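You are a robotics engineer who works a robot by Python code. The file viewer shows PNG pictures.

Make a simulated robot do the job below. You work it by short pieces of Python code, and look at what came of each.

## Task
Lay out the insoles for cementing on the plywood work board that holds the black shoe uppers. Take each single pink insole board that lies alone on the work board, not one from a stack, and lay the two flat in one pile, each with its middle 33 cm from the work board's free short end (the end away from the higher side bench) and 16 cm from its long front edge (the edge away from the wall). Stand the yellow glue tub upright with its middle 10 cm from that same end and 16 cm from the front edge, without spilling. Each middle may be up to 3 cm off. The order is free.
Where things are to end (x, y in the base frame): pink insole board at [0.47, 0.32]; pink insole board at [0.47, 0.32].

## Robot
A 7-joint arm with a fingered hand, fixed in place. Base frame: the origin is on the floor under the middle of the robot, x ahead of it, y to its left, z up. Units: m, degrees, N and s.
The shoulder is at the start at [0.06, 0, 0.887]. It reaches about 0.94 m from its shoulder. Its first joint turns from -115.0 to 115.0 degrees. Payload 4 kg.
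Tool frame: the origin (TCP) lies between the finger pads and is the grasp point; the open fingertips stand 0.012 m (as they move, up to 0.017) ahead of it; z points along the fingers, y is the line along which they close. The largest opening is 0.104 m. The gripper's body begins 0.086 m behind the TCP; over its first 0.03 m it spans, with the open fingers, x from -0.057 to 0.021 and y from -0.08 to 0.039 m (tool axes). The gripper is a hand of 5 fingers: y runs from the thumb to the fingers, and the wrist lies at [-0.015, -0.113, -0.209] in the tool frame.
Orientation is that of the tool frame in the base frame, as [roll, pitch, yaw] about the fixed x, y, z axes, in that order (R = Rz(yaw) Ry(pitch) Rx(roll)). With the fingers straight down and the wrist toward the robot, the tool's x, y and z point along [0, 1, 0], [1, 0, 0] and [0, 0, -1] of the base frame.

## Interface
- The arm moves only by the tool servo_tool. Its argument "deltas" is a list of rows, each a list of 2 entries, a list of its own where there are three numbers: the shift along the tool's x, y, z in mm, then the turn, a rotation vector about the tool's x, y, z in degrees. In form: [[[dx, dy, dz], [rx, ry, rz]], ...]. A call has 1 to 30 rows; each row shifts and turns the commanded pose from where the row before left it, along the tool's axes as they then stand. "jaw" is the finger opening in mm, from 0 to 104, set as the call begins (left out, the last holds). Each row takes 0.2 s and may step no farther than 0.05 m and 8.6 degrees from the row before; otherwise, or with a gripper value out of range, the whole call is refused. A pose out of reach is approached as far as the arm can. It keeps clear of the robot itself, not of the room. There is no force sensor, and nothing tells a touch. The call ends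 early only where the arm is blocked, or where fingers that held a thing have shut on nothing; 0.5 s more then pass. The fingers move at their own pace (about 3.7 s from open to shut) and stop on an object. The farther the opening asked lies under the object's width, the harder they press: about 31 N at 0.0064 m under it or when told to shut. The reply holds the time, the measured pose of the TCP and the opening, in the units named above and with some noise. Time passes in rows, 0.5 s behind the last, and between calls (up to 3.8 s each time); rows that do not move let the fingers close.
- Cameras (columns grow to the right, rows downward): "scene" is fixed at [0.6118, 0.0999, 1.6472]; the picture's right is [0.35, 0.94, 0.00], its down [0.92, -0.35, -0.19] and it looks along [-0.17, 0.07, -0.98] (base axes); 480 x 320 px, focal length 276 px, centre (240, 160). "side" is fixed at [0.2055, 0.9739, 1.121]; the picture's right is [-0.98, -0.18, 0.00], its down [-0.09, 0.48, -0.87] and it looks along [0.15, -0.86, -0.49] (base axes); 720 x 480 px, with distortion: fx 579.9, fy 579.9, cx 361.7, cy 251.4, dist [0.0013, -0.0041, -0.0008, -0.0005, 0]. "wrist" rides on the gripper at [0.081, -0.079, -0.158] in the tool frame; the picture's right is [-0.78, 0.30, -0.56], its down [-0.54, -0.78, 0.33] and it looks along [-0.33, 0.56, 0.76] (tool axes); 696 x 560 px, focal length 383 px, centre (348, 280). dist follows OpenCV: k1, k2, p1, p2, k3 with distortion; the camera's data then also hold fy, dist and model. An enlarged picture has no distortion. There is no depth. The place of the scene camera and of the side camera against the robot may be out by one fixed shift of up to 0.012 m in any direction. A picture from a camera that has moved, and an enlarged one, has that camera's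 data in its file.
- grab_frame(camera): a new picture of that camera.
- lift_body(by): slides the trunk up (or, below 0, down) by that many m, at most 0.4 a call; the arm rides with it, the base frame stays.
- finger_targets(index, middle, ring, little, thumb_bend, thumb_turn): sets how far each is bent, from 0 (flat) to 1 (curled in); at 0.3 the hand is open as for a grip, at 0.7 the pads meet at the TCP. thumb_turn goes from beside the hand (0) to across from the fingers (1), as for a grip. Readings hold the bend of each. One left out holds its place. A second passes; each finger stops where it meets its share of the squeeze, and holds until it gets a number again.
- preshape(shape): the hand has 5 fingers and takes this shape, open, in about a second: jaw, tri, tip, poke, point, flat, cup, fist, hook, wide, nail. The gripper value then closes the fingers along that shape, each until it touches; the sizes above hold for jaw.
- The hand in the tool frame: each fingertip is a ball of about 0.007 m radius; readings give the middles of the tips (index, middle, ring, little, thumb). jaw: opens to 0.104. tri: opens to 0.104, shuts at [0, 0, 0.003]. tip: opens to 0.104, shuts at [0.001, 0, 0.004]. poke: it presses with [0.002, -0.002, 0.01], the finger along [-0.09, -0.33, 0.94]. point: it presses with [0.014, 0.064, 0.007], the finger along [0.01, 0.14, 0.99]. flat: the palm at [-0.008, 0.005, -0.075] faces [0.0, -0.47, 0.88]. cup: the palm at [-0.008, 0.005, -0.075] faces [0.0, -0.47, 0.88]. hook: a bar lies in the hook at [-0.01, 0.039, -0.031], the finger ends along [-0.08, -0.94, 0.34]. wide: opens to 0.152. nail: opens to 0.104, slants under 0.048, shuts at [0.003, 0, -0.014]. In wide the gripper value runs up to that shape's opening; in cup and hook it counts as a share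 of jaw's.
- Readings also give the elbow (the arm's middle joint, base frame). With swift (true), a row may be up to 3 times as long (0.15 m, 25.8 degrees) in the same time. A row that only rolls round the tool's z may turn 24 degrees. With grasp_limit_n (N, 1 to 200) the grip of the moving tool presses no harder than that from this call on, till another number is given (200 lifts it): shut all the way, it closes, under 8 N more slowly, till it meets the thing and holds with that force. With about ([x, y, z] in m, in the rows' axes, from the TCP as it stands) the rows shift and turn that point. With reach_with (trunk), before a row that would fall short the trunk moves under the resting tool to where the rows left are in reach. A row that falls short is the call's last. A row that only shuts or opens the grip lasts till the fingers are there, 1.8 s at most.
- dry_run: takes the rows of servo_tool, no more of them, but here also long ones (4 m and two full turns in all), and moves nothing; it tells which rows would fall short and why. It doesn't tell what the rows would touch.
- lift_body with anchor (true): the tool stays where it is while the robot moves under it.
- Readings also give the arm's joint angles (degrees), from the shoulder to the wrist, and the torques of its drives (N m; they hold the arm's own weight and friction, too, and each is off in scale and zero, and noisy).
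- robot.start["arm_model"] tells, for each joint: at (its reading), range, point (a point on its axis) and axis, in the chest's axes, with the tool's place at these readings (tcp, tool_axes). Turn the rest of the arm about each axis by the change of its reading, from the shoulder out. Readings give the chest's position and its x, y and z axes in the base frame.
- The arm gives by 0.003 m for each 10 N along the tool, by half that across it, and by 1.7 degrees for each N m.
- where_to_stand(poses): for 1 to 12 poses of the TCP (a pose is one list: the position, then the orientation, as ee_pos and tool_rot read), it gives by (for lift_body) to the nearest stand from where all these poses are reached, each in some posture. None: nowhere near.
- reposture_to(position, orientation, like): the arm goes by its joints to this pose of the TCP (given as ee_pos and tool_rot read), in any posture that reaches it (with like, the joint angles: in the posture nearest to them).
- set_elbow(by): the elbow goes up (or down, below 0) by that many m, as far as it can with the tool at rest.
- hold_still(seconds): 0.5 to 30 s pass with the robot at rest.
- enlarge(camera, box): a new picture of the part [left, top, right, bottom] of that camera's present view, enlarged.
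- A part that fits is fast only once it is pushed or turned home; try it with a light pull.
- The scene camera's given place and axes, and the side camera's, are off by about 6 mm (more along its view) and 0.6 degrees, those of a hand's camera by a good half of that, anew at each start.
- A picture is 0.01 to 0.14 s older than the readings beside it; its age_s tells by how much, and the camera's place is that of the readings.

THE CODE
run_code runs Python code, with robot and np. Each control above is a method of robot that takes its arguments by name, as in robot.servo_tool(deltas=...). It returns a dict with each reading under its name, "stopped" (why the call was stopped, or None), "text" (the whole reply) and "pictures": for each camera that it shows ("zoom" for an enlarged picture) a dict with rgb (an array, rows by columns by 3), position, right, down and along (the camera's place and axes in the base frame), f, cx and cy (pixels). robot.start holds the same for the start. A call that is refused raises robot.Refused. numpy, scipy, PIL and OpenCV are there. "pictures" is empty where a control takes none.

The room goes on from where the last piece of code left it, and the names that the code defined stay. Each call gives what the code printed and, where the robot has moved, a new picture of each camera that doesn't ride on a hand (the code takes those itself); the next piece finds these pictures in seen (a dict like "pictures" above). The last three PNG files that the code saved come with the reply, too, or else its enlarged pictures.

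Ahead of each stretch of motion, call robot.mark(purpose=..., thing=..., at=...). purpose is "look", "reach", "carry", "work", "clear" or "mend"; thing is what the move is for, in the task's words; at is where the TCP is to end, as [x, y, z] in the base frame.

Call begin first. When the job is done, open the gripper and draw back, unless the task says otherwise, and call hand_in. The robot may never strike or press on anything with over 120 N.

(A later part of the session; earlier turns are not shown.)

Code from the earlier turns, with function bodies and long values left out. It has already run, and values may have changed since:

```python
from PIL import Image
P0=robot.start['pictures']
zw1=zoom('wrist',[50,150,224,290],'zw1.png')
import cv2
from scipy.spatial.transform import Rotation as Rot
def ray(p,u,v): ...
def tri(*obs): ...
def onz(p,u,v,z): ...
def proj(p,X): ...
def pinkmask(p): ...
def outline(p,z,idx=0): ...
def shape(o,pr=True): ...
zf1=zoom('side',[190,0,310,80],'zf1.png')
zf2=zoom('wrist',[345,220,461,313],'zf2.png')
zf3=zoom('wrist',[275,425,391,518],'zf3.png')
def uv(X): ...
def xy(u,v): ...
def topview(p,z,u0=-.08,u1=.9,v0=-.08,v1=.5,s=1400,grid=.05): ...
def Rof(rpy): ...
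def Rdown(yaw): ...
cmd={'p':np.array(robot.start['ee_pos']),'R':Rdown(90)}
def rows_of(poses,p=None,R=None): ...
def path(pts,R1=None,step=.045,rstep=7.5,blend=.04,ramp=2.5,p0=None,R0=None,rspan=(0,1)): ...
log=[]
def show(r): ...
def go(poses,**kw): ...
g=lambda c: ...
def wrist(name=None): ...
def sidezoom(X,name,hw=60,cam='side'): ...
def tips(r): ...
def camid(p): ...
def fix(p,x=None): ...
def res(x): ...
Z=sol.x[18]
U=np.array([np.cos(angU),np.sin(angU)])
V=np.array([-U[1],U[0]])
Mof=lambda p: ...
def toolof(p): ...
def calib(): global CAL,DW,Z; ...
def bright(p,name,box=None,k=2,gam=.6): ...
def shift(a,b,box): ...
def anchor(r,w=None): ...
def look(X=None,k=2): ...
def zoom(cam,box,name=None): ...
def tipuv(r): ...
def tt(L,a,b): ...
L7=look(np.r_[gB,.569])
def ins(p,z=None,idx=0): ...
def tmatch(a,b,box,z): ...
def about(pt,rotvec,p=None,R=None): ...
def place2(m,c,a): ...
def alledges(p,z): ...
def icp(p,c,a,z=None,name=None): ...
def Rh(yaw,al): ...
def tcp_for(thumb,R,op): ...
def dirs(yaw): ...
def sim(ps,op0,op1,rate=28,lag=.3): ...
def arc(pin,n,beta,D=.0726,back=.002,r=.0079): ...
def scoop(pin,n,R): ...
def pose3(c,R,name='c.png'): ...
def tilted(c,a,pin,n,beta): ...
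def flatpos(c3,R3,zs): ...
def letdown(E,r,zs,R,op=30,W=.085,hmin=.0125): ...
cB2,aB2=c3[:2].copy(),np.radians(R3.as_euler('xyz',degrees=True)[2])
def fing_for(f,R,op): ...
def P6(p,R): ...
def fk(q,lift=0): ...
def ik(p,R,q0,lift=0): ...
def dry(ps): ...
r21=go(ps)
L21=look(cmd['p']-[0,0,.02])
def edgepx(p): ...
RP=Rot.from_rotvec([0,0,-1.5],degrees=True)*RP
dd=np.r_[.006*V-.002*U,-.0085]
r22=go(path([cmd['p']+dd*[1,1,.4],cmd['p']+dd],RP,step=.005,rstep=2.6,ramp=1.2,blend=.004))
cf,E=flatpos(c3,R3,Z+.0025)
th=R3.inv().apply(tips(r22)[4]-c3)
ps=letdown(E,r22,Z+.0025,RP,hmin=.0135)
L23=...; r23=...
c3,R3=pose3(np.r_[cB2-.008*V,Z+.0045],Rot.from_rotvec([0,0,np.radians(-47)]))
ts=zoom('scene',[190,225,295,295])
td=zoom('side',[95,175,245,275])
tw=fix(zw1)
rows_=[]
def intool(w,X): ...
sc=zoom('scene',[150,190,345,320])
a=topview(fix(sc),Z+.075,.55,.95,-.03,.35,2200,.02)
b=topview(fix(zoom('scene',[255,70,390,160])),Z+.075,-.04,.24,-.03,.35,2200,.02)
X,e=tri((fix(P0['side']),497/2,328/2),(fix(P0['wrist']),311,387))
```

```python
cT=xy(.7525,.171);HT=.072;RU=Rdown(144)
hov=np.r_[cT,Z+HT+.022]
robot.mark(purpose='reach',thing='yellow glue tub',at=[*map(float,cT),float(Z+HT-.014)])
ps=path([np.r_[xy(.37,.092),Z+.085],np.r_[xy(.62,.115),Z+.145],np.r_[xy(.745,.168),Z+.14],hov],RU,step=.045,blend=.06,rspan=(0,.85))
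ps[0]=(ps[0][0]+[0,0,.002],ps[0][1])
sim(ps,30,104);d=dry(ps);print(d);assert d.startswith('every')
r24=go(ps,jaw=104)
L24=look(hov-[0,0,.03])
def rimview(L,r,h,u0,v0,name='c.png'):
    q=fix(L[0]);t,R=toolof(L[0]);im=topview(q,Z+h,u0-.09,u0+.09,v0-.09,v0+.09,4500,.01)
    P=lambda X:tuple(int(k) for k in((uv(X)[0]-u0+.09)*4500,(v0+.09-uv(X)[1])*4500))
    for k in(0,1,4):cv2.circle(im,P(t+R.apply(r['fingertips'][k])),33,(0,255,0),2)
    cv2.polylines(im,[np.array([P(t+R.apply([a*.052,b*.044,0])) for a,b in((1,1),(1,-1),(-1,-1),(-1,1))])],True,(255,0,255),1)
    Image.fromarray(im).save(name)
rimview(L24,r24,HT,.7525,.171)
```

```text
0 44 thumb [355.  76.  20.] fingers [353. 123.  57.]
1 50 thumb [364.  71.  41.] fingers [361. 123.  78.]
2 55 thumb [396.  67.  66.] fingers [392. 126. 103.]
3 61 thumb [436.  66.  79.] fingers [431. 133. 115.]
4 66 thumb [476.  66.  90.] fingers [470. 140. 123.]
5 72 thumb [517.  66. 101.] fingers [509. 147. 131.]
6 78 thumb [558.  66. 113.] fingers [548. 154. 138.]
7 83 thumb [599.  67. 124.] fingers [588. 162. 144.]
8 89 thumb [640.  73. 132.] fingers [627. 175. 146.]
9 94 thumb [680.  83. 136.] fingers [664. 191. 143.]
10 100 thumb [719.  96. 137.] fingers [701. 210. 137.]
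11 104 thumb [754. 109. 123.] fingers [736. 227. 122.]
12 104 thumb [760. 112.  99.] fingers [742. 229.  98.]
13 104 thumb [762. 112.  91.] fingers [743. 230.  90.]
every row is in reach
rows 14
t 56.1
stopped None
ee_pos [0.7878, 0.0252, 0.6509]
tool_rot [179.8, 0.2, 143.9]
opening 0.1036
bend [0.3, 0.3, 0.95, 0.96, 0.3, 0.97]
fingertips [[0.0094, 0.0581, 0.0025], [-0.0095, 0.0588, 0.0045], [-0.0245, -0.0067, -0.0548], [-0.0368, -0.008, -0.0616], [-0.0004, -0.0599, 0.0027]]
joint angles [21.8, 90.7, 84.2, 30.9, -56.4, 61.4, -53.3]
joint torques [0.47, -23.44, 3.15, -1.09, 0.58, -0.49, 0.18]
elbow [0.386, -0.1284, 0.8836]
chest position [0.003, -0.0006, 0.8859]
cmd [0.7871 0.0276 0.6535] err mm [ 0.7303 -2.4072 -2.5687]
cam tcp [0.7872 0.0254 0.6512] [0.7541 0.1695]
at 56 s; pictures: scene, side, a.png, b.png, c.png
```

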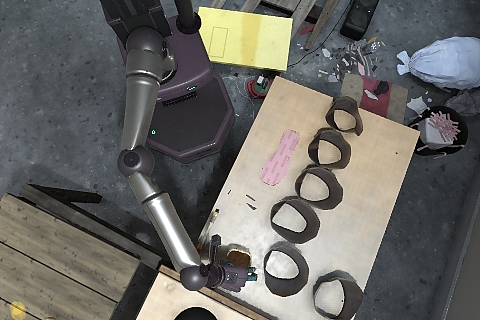

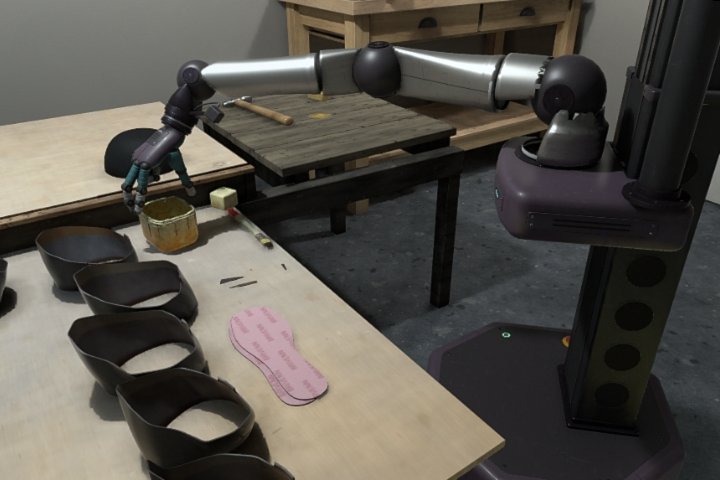

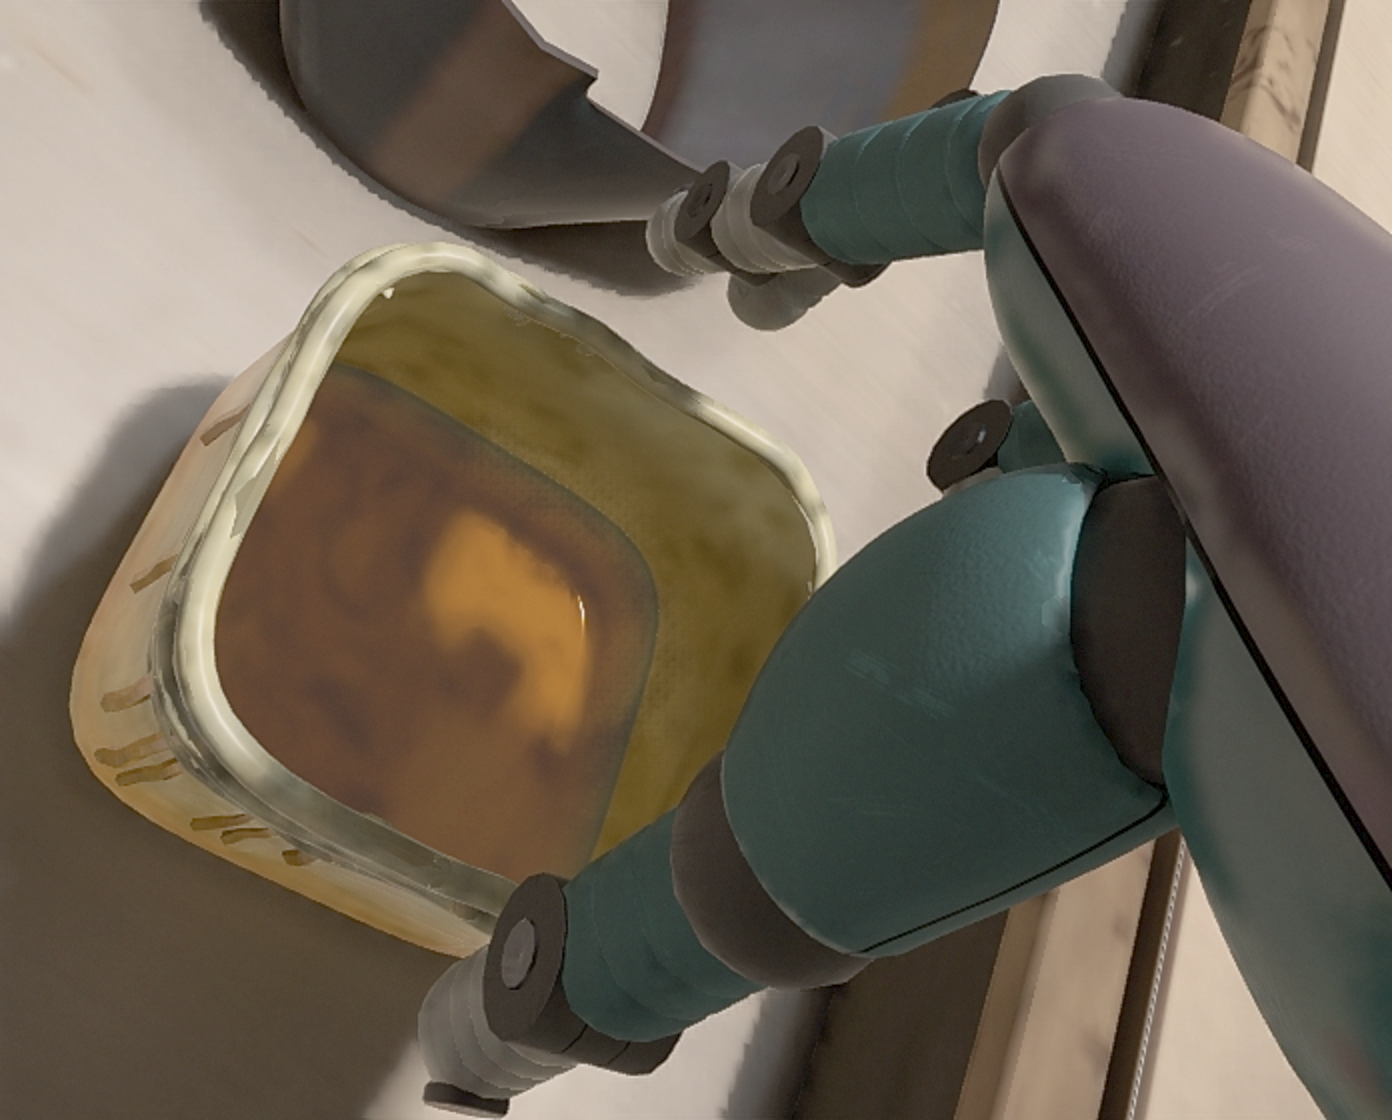

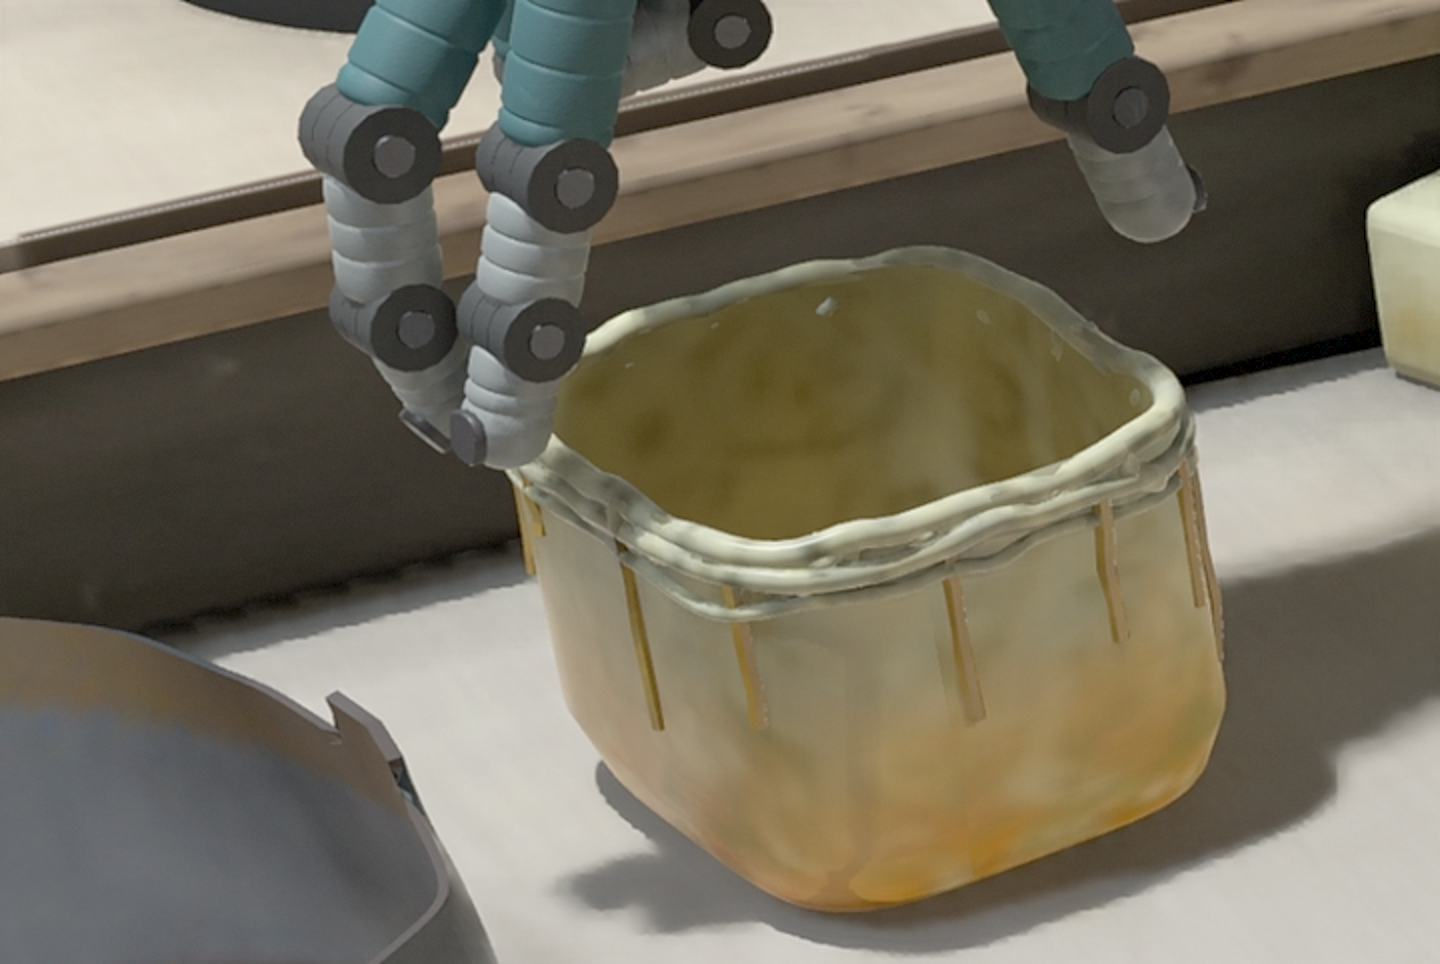

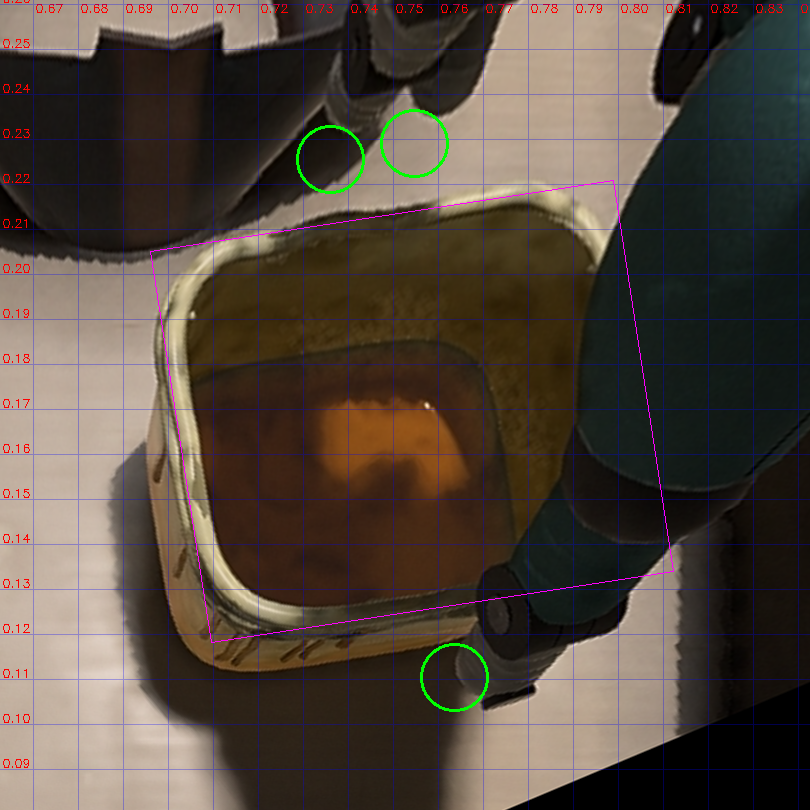

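```python
anchor(r24,L24[0])
pg=np.r_[cmd['p'][:2]-.0015*U+.0005*V,Z+HT-.0145]
ps=path([pg],RU,step=.014,ramp=1.5);d=dry(ps);print(d);assert d.startswith('every')
r25=go(ps)
if abs(r25['ee_pos'][2]-pg[2])<.004:
    r26=go([(cmd['p'].copy(),RU)],jaw=70,grasp_limit_n=18)
L26=look(hov-[0,0,.03]);rimview(L26,log[-1],HT,.7525,.171)
```

```text
every row is in reach
rows 4
t 57.6
stopped None
ee_pos [0.788, 0.0279, 0.6184]
tool_rot [179.7, 0.2, 143.9]
opening 0.1036
bend [0.3, 0.3, 0.95, 0.96, 0.3, 0.97]
fingertips [[0.0094, 0.0581, 0.0025], [-0.0095, 0.0588, 0.0045], [-0.0245, -0.0067, -0.0548], [-0.0368, -0.008, -0.0616], [-0.0004, -0.0599, 0.0027]]
joint angles [21.2, 93.3, 83.2, 30.1, -56.0, 59.1, -54.9]
joint torques [0.48, -24.35, 3.55, -0.57, 0.62, -0.45, 0.09]
elbow [0.3875, -0.1273, 0.8681]
chest position [0.0031, -0.0005, 0.8859]
cmd [0.7868 0.0267 0.617 ] err mm [1.2302 1.1712 1.4313]
rows 1
t 58.8
stopped None
ee_pos [0.7863, 0.0272, 0.6196]
tool_rot [179.7, 0.2, 143.9]
opening 0.0846
bend [0.38, 0.38, 0.99, 0.99, 0.37, 0.98]
fingertips [[0.0089, 0.049, 0.004], [-0.0075, 0.0488, 0.0038], [-0.0247, -0.007, -0.0611], [-0.036, -0.0075, -0.0659], [0.0, -0.0488, 0.0034]]
joint angles [21.4, 93.2, 83.2, 30.3, -56.0, 59.0, -54.9]
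joint torques [-0.03, -24.43, 3.55, -0.55, 0.72, -0.55, 0.04]
elbow [0.3842, -0.1285, 0.8673]
chest position [0.0032, -0.0005, 0.8859]
cmd [0.7868 0.0267 0.617 ] err mm [-0.4698  0.4712  2.6313]
cam tcp [0.7867 0.029  0.6195] [0.7512 0.1717]
at 59 s; pictures: scene, side, a.png, b.png, c.png
```

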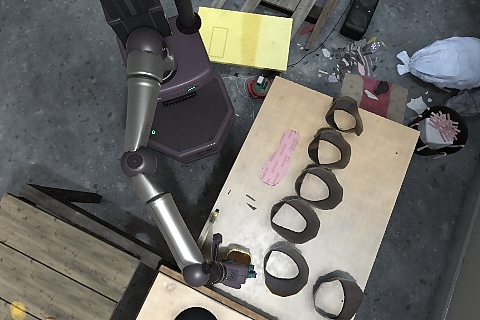

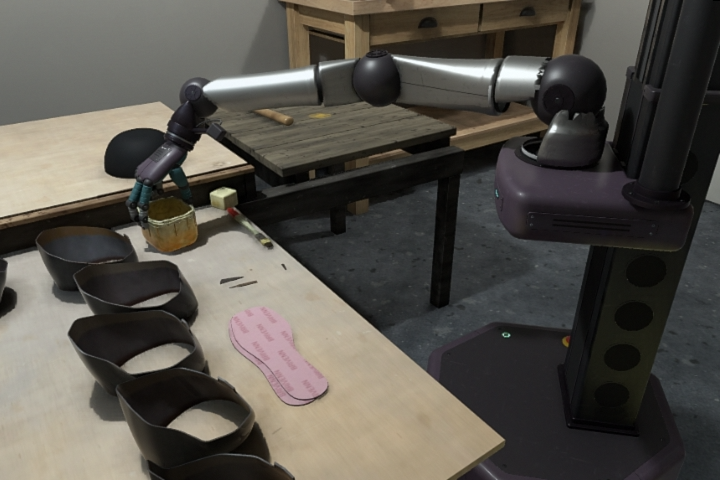

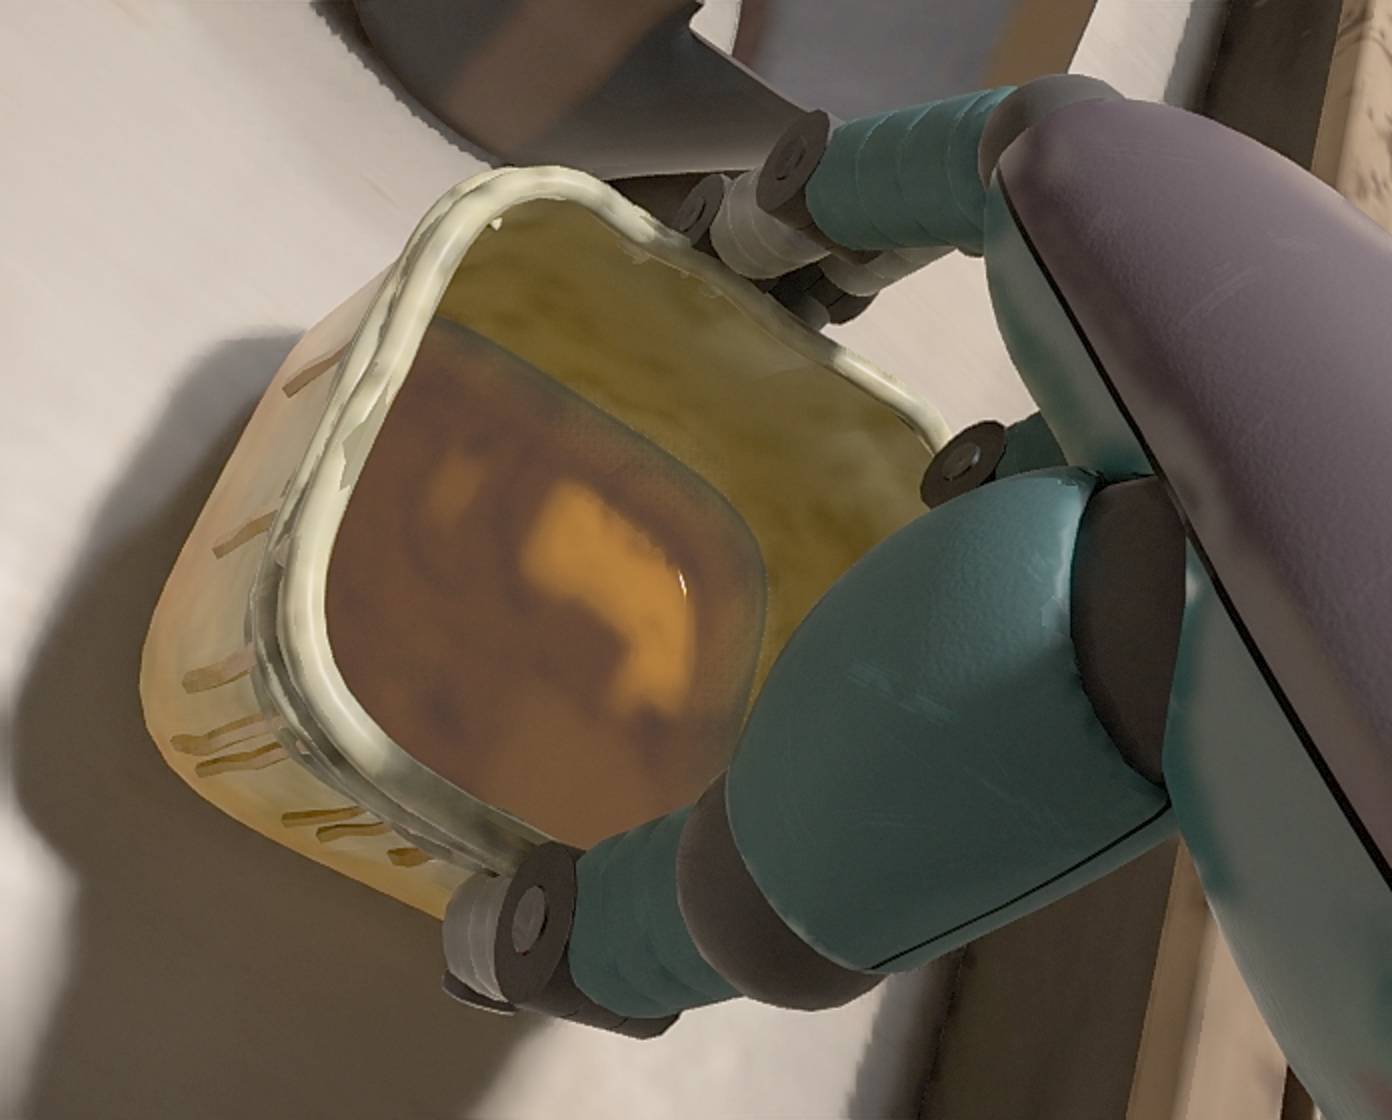

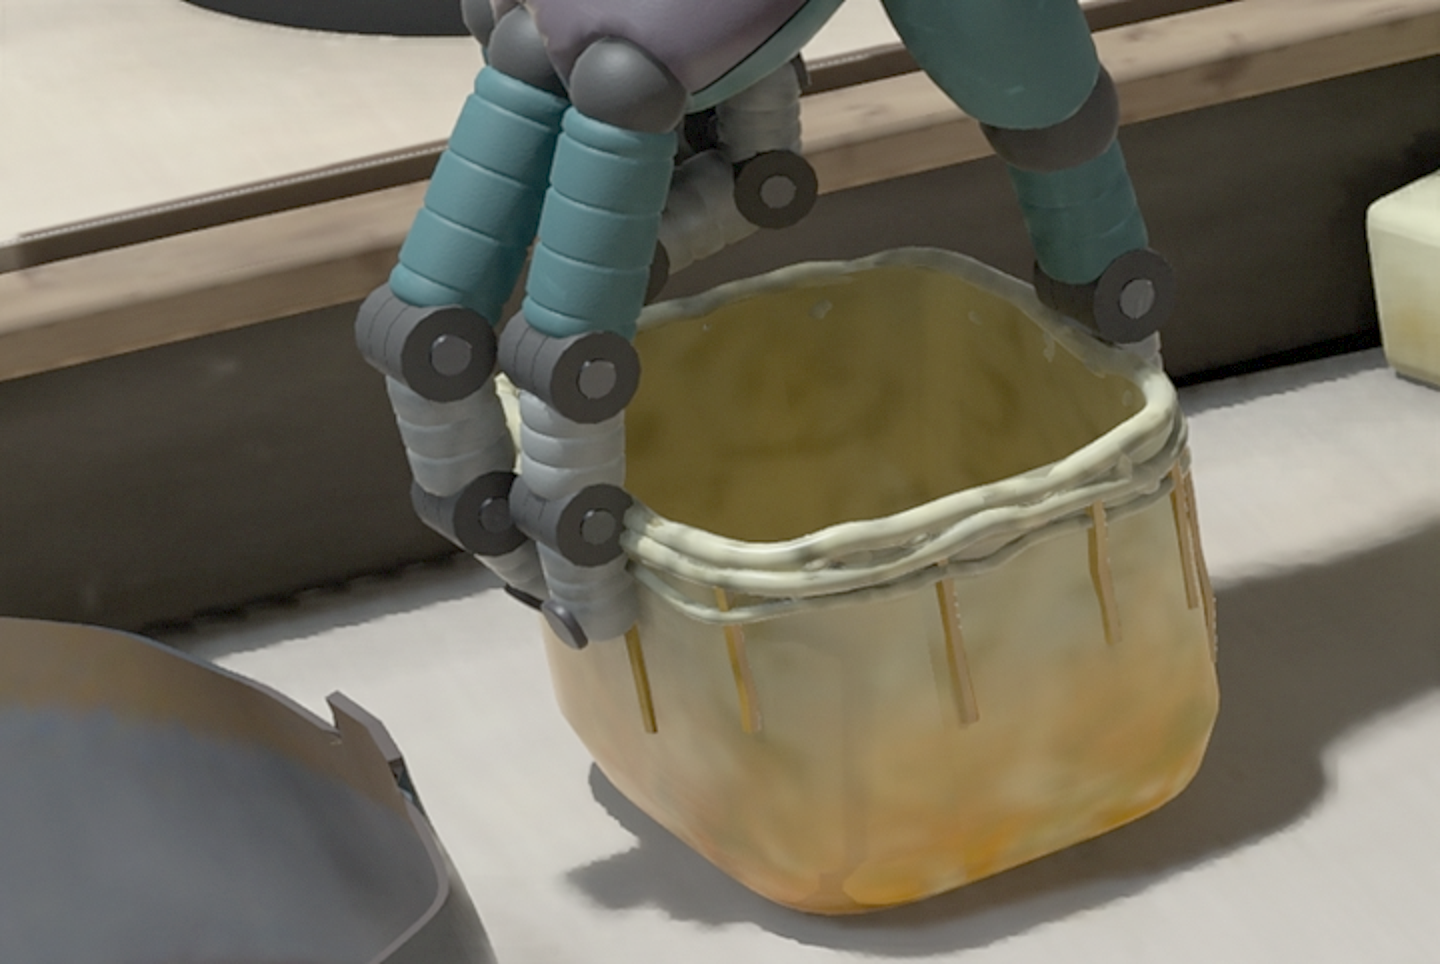

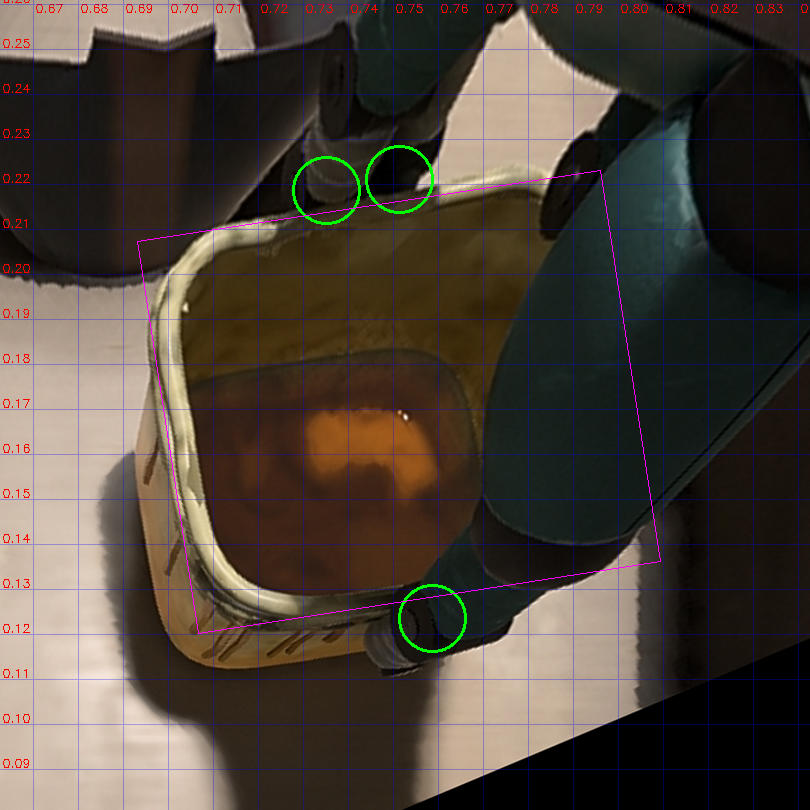

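```python
zg=cmd['p'][2];pk=cmd['p'].copy()
tT=xy(.094,.158);print(tT)
robot.mark(purpose='carry',thing='yellow glue tub',at=[*map(float,tT),float(zg)])
up=path([pk+np.r_[-.004*U-.004*V,.022]],RU,step=.009,ramp=1.5)
RE=Rdown(136)
carry=path([np.r_[xy(.64,.118),zg+.032],np.r_[xy(.40,.115),zg+.032],np.r_[tT,zg+.03],np.r_[tT,zg+.008]],RE,step=.036,blend=.06,ramp=5,p0=up[-1][0])
print(len(carry));d=dry(up+carry[::2]+carry[-1:]);print(d);assert d.startswith('every')
r27=go(up)
L27=look(hov-[0,0,.02])
print('shift in hand px',shift(L26[1],L27[1],(170,90,300,200)),shift(L26[1],L27[1],(85,320,190,400)))
```

```text
[0.3122 0.484 ]
24
every row is in reach
rows 4
t 60.1
stopped None
ee_pos [0.7812, 0.0283, 0.6427]
tool_rot [179.7, 0.3, 143.9]
opening 0.0839
bend [0.38, 0.38, 1.0, 1.0, 0.38, 0.99]
fingertips [[0.0093, 0.0478, 0.0043], [-0.0075, 0.0488, 0.0038], [-0.0251, -0.0039, -0.0659], [-0.0376, -0.0055, -0.0702], [-0.0007, -0.049, 0.0028]]
joint angles [23.7, 90.9, 84.4, 34.8, -57.8, 59.9, -51.4]
joint torques [0.31, -24.71, 4.06, -0.82, 0.9, -0.49, 0.15]
elbow [0.3802, -0.1405, 0.8755]
chest position [0.0023, -0.0008, 0.8837]
cmd [0.7811 0.0267 0.639 ] err mm [0.0871 1.572  3.7313]
cam tcp [0.7806 0.0275 0.6438] [0.748  0.1664]
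shift in hand px [-0.0133  2.3803] [1.3591 3.0071]
at 60 s; pictures: scene, side, a.png, b.png
```

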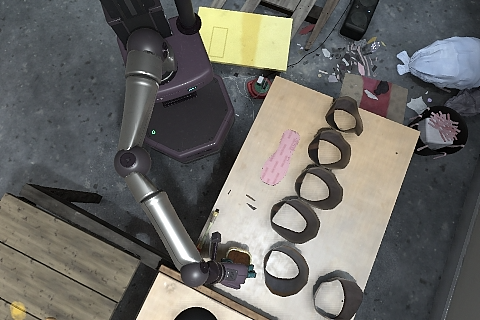

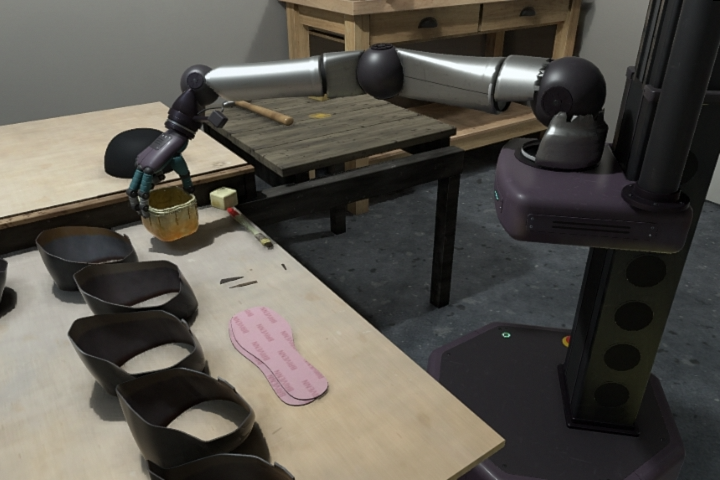

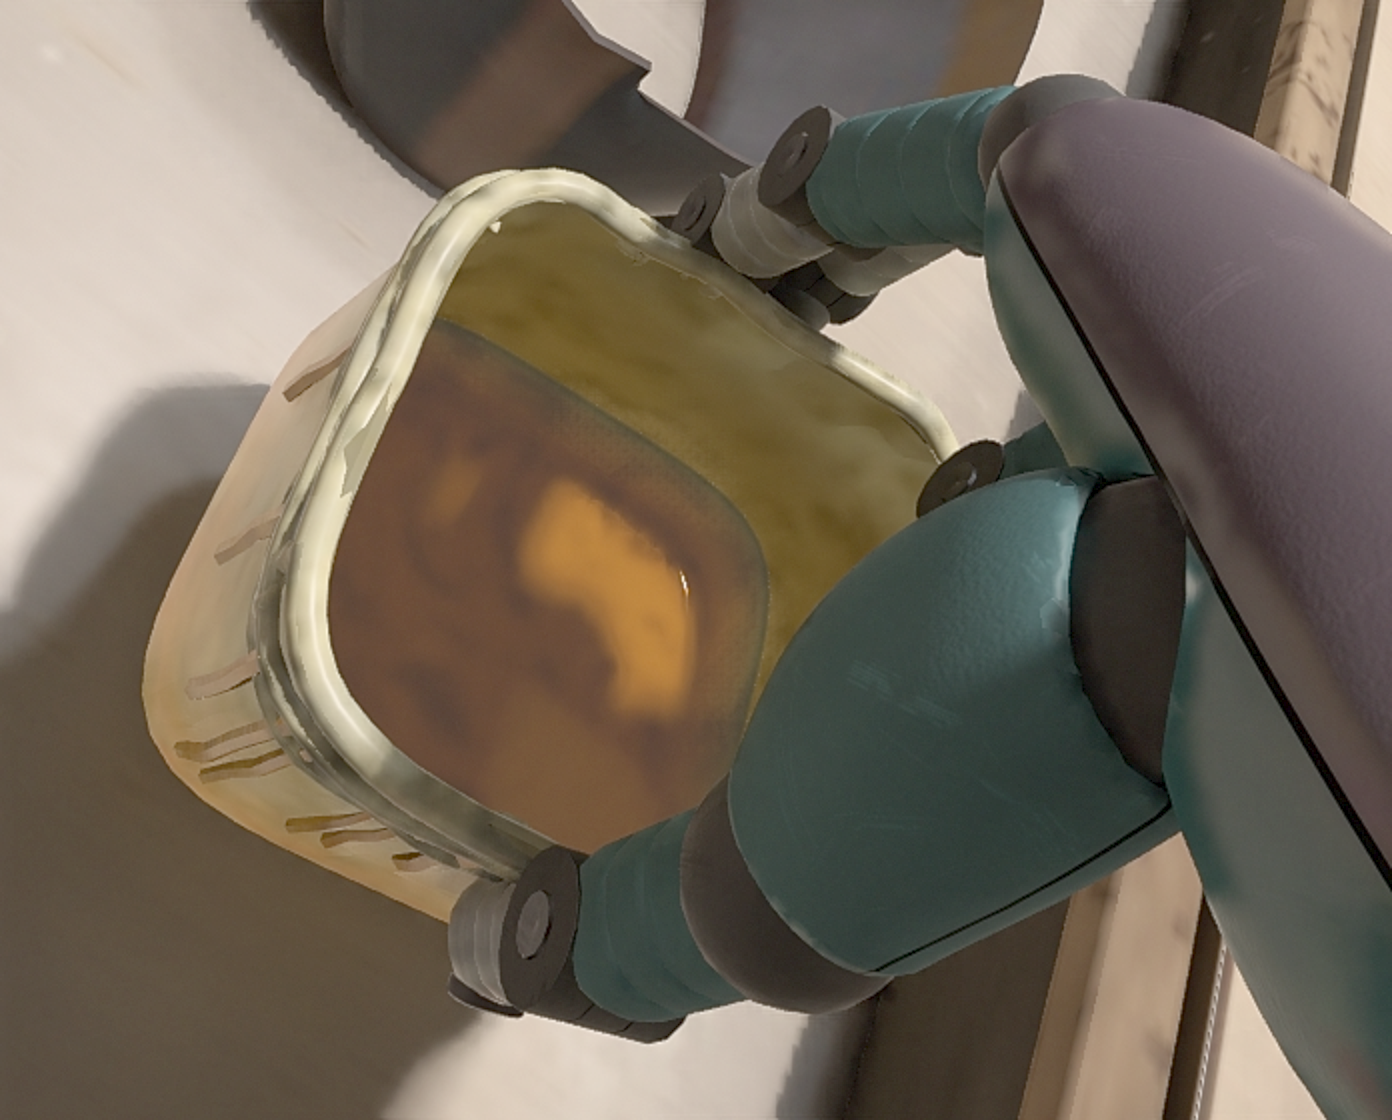

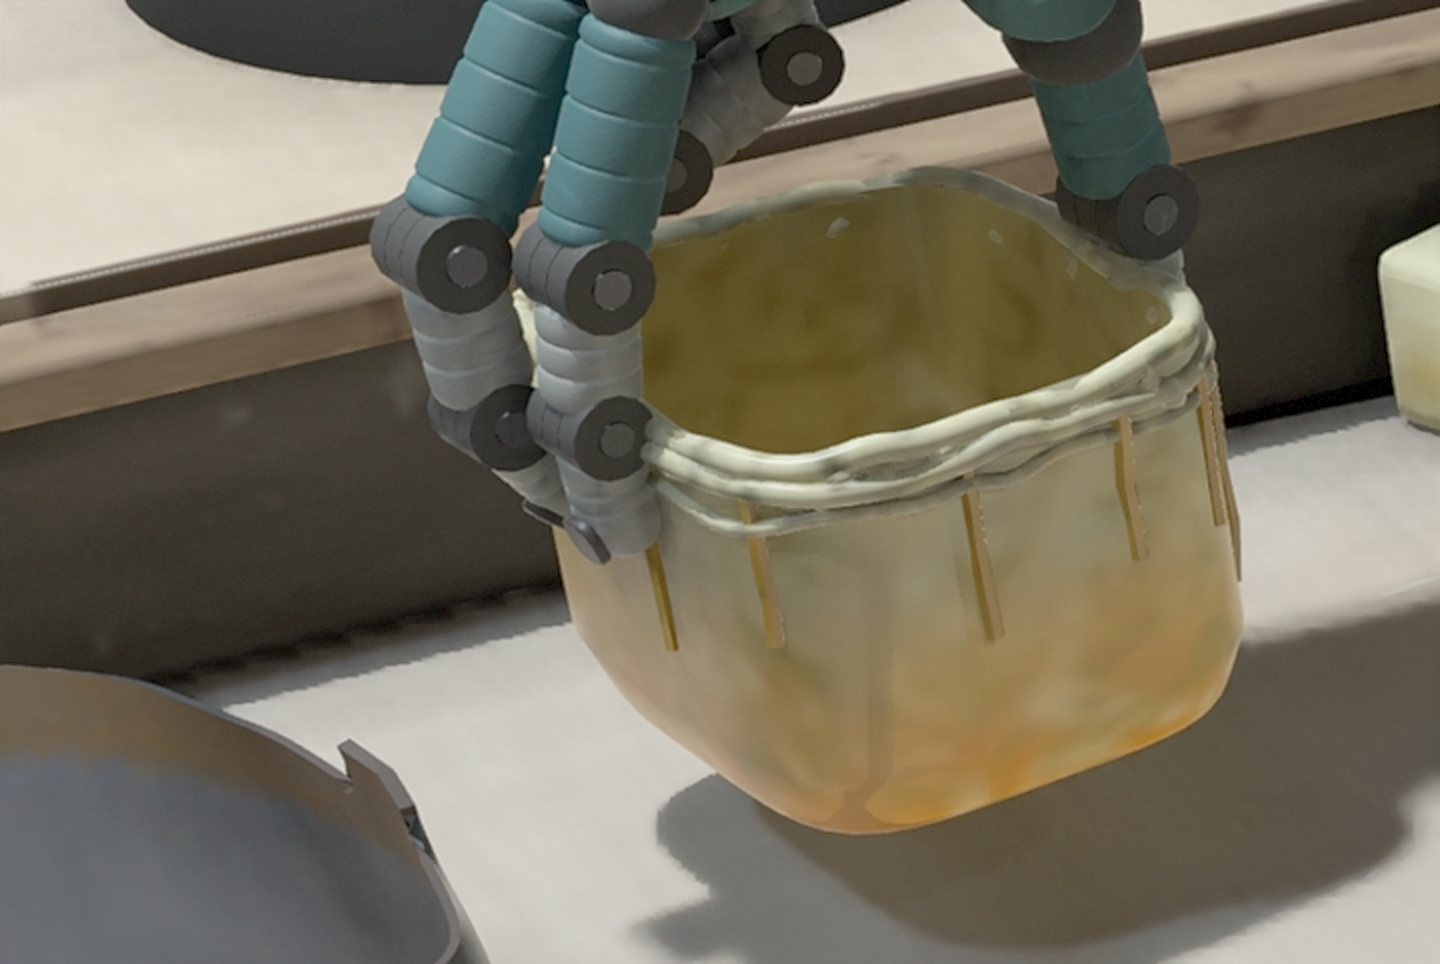

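```python
anchor(r27,L27[0]);zg=.6195
carry=path([np.r_[xy(.64,.118),zg+.032],np.r_[xy(.40,.115),zg+.032],np.r_[tT,zg+.034],np.r_[tT,zg-.0015]],RE,step=.036,blend=.05,ramp=6)
d=dry(carry);print(d);assert d.startswith('every')
r28=go(carry)
L28=look(np.r_[tT,Z+.05]);rimview(L28,r28,HT,.094,.158)
print('shift in hand px',shift(L26[1],L28[1],(170,90,300,200)),shift(L26[1],L28[1],(85,320,190,400)))
bright(sidezoom(np.r_[tT,Z+.06],None,100),'b.png')
```

```text
every row is in reach
rows 26
t 65.7
stopped None
ee_pos [0.3119, 0.4857, 0.6181]
tool_rot [179.7, 0.0, 136.0]
opening 0.083
bend [0.38, 0.39, 1.0, 1.0, 0.38, 0.99]
fingertips [[0.0085, 0.0485, 0.004], [-0.0088, 0.048, 0.004], [-0.0251, -0.0039, -0.0659], [-0.0366, -0.0061, -0.0711], [-0.0007, -0.049, 0.0028]]
joint angles [-18.6, 74.8, 66.6, 102.9, -121.4, 57.8, 91.1]
joint torques [-0.31, -15.16, 4.48, -2.09, -0.49, 0.25, 0.12]
elbow [0.3758, 0.1073, 0.979]
chest position [0.0005, 0.0012, 0.8872]
cmd [0.3122 0.484  0.618 ] err mm [-0.2847  1.7207  0.1   ]
cam tcp [0.3122 0.4866 0.6192] [0.0922 0.1599]
Traceback (most recent call last):
  File "code52", line 7, in <module>
    print('shift in hand px',shift(L26[1],L28[1],(170,90,300,200)),shift(L26[1],L28[1],(85,320,190,400)))
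                                                                   ~~~~~^^^^^^^^^^^^^^^^^^^^^^^^^^^^^^^^
  File "code21", line 4, in shift
    W=np.eye(2,3,dtype=np.float32);_,W=cv2.findTransformECC(A,B,W,cv2.MOTION_TRANSLATION);return W[:,2]
                                       ~~~~~~~~~~~~~~~~~~~~^^^^^^^^^^^^^^^^^^^^^^^^^^^^^^
cv2.error: OpenCV(4.12.0) /io/opencv/modules/video/src/ecc.cpp:589: error: (-7:Iterations do not converge) The algorithm stopped before its convergence. The correlation is going to be minimized. Images may be uncorrelated or non-overlapped in function 'findTransformECC'
at 66 s; pictures: scene, side, a.png, b.png, c.png
```

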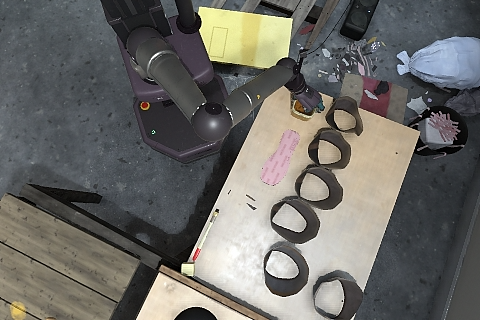

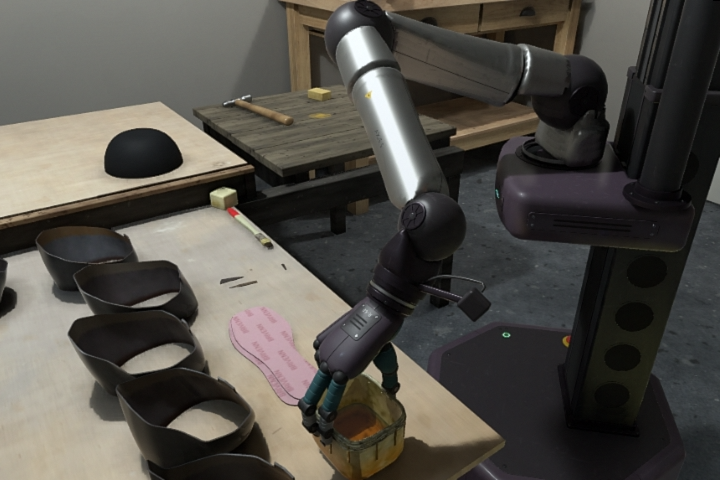

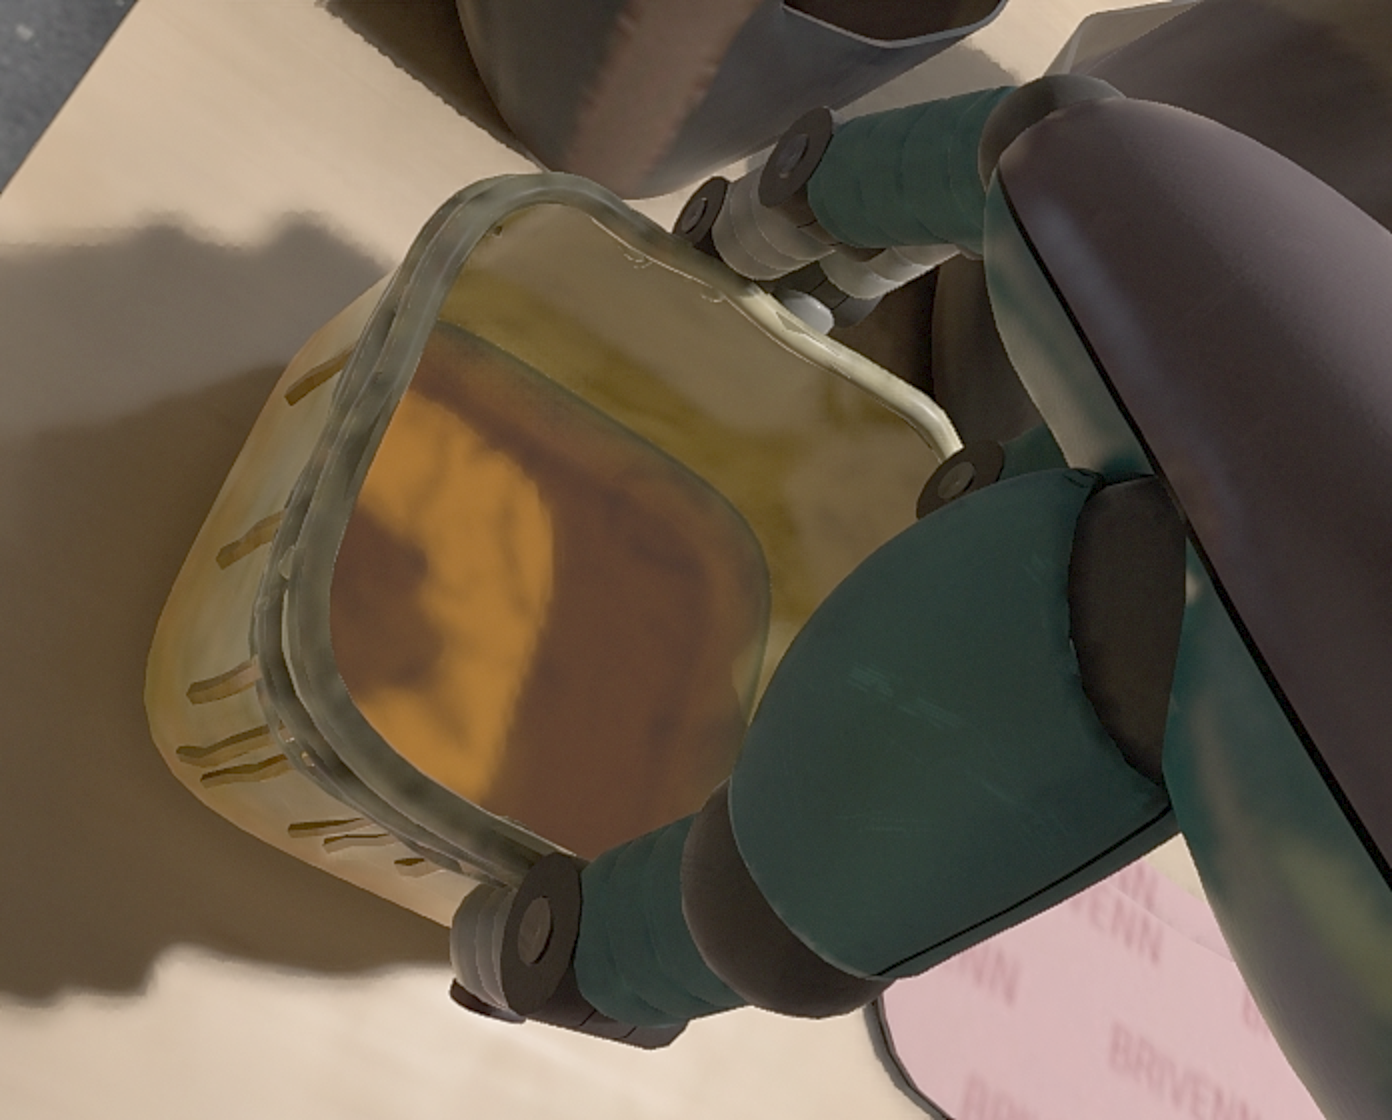

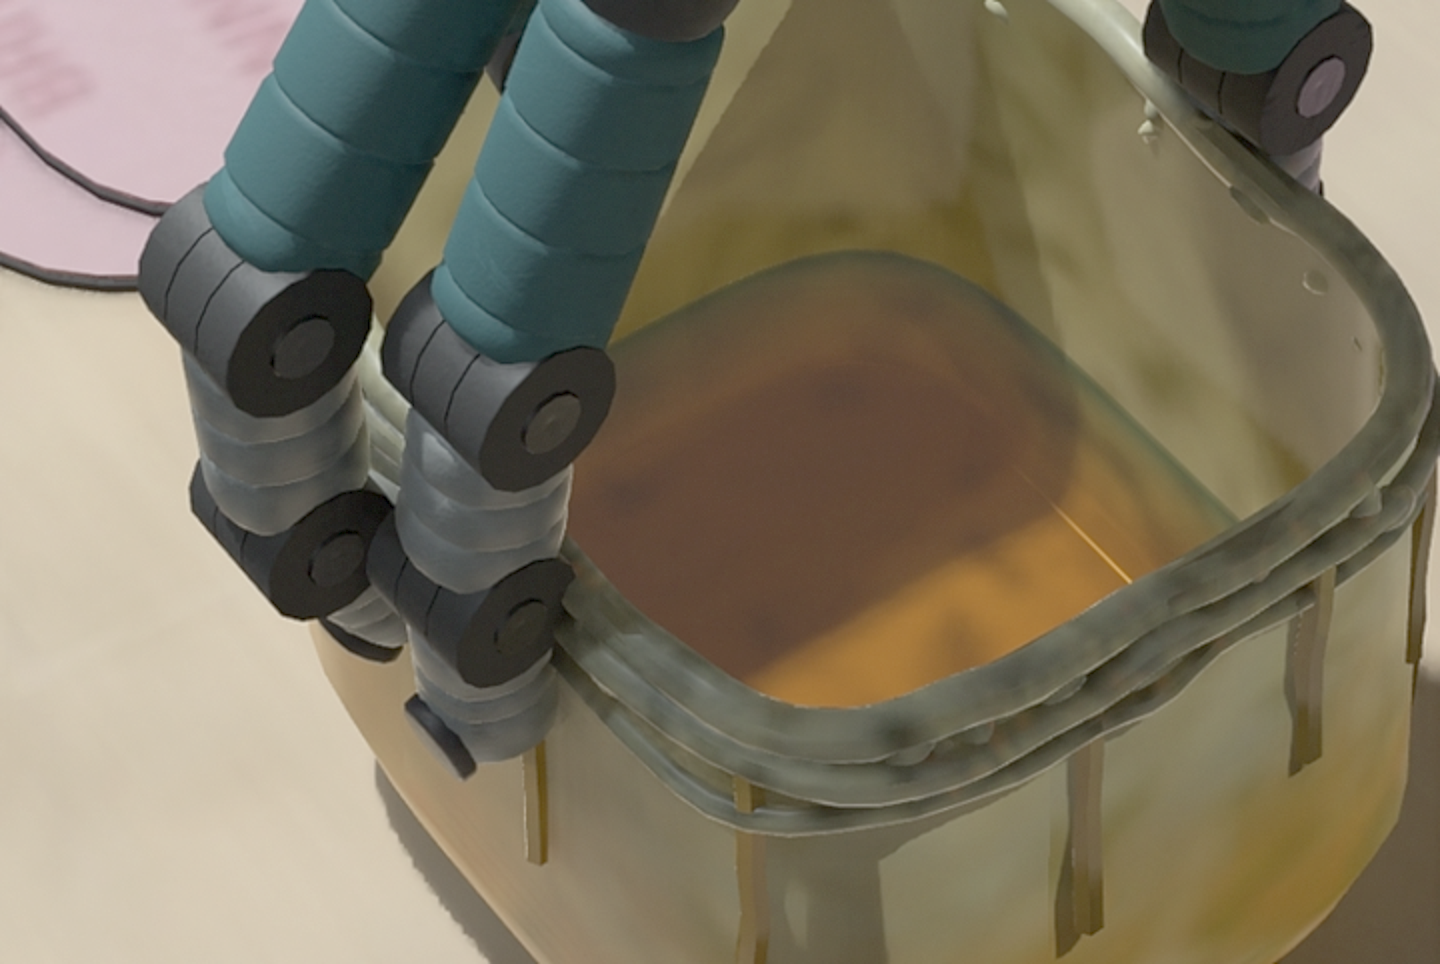

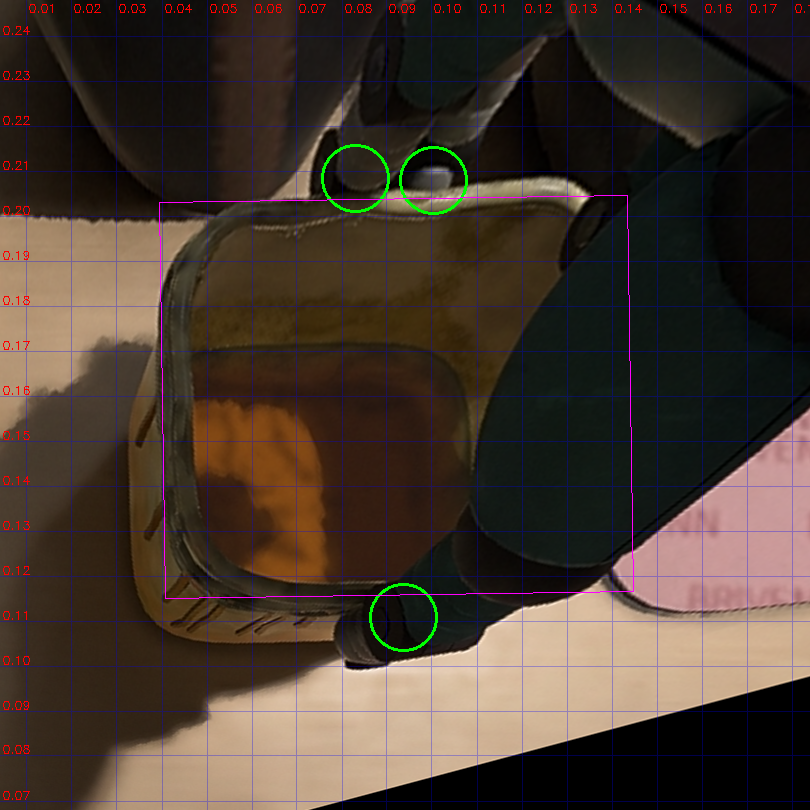

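```python
p=cmd['p'].copy();pe=np.r_[xy(.16,.12),Z+.26]
robot.mark(purpose='clear',thing='yellow glue tub',at=[float(x) for x in pe])
ps=[(p,RE)]*4+path([p+[0,0,.11],pe],RE,step=.04,blend=.04,ramp=3)
d=dry(ps);print(d);assert d.startswith('every')
r29=go(ps,jaw=104)
f1_=zoom('side',[190,280,490,480],'a.png');f2_=zoom('scene',[240,70,420,190]);w=wrist('b.png')
Image.fromarray(np.hstack([topview(fix(q),Z+HT,0,.19,.07,.25,2400,.02) for q in(f1_,f2_,w)])).save('c.png')
```

```text
every row is in reach
rows 13
t 69.8
stopped None
ee_pos [0.3305, 0.4104, 0.8167]
tool_rot [179.8, -0.1, 135.8]
opening 0.1011
bend [0.32, 0.3, 0.95, 0.96, 0.3, 0.97]
fingertips [[0.0101, 0.0587, 0.0029], [-0.0094, 0.0589, 0.0038], [-0.0254, -0.0065, -0.0552], [-0.0378, -0.0083, -0.0619], [0.0, -0.0606, 0.0018]]
joint angles [3.4, 55.3, 92.0, 110.3, -91.8, 63.6, 70.2]
joint torques [0.13, -13.33, 5.49, -4.96, -0.57, -0.19, 0.11]
elbow [0.3461, -0.0147, 1.085]
chest position [0.0007, 0.001, 0.887]
cmd [0.332  0.4104 0.8195] err mm [-1.4938 -0.043  -2.7687]
at 70 s; pictures: scene, side, a.png, b.png, c.png
```

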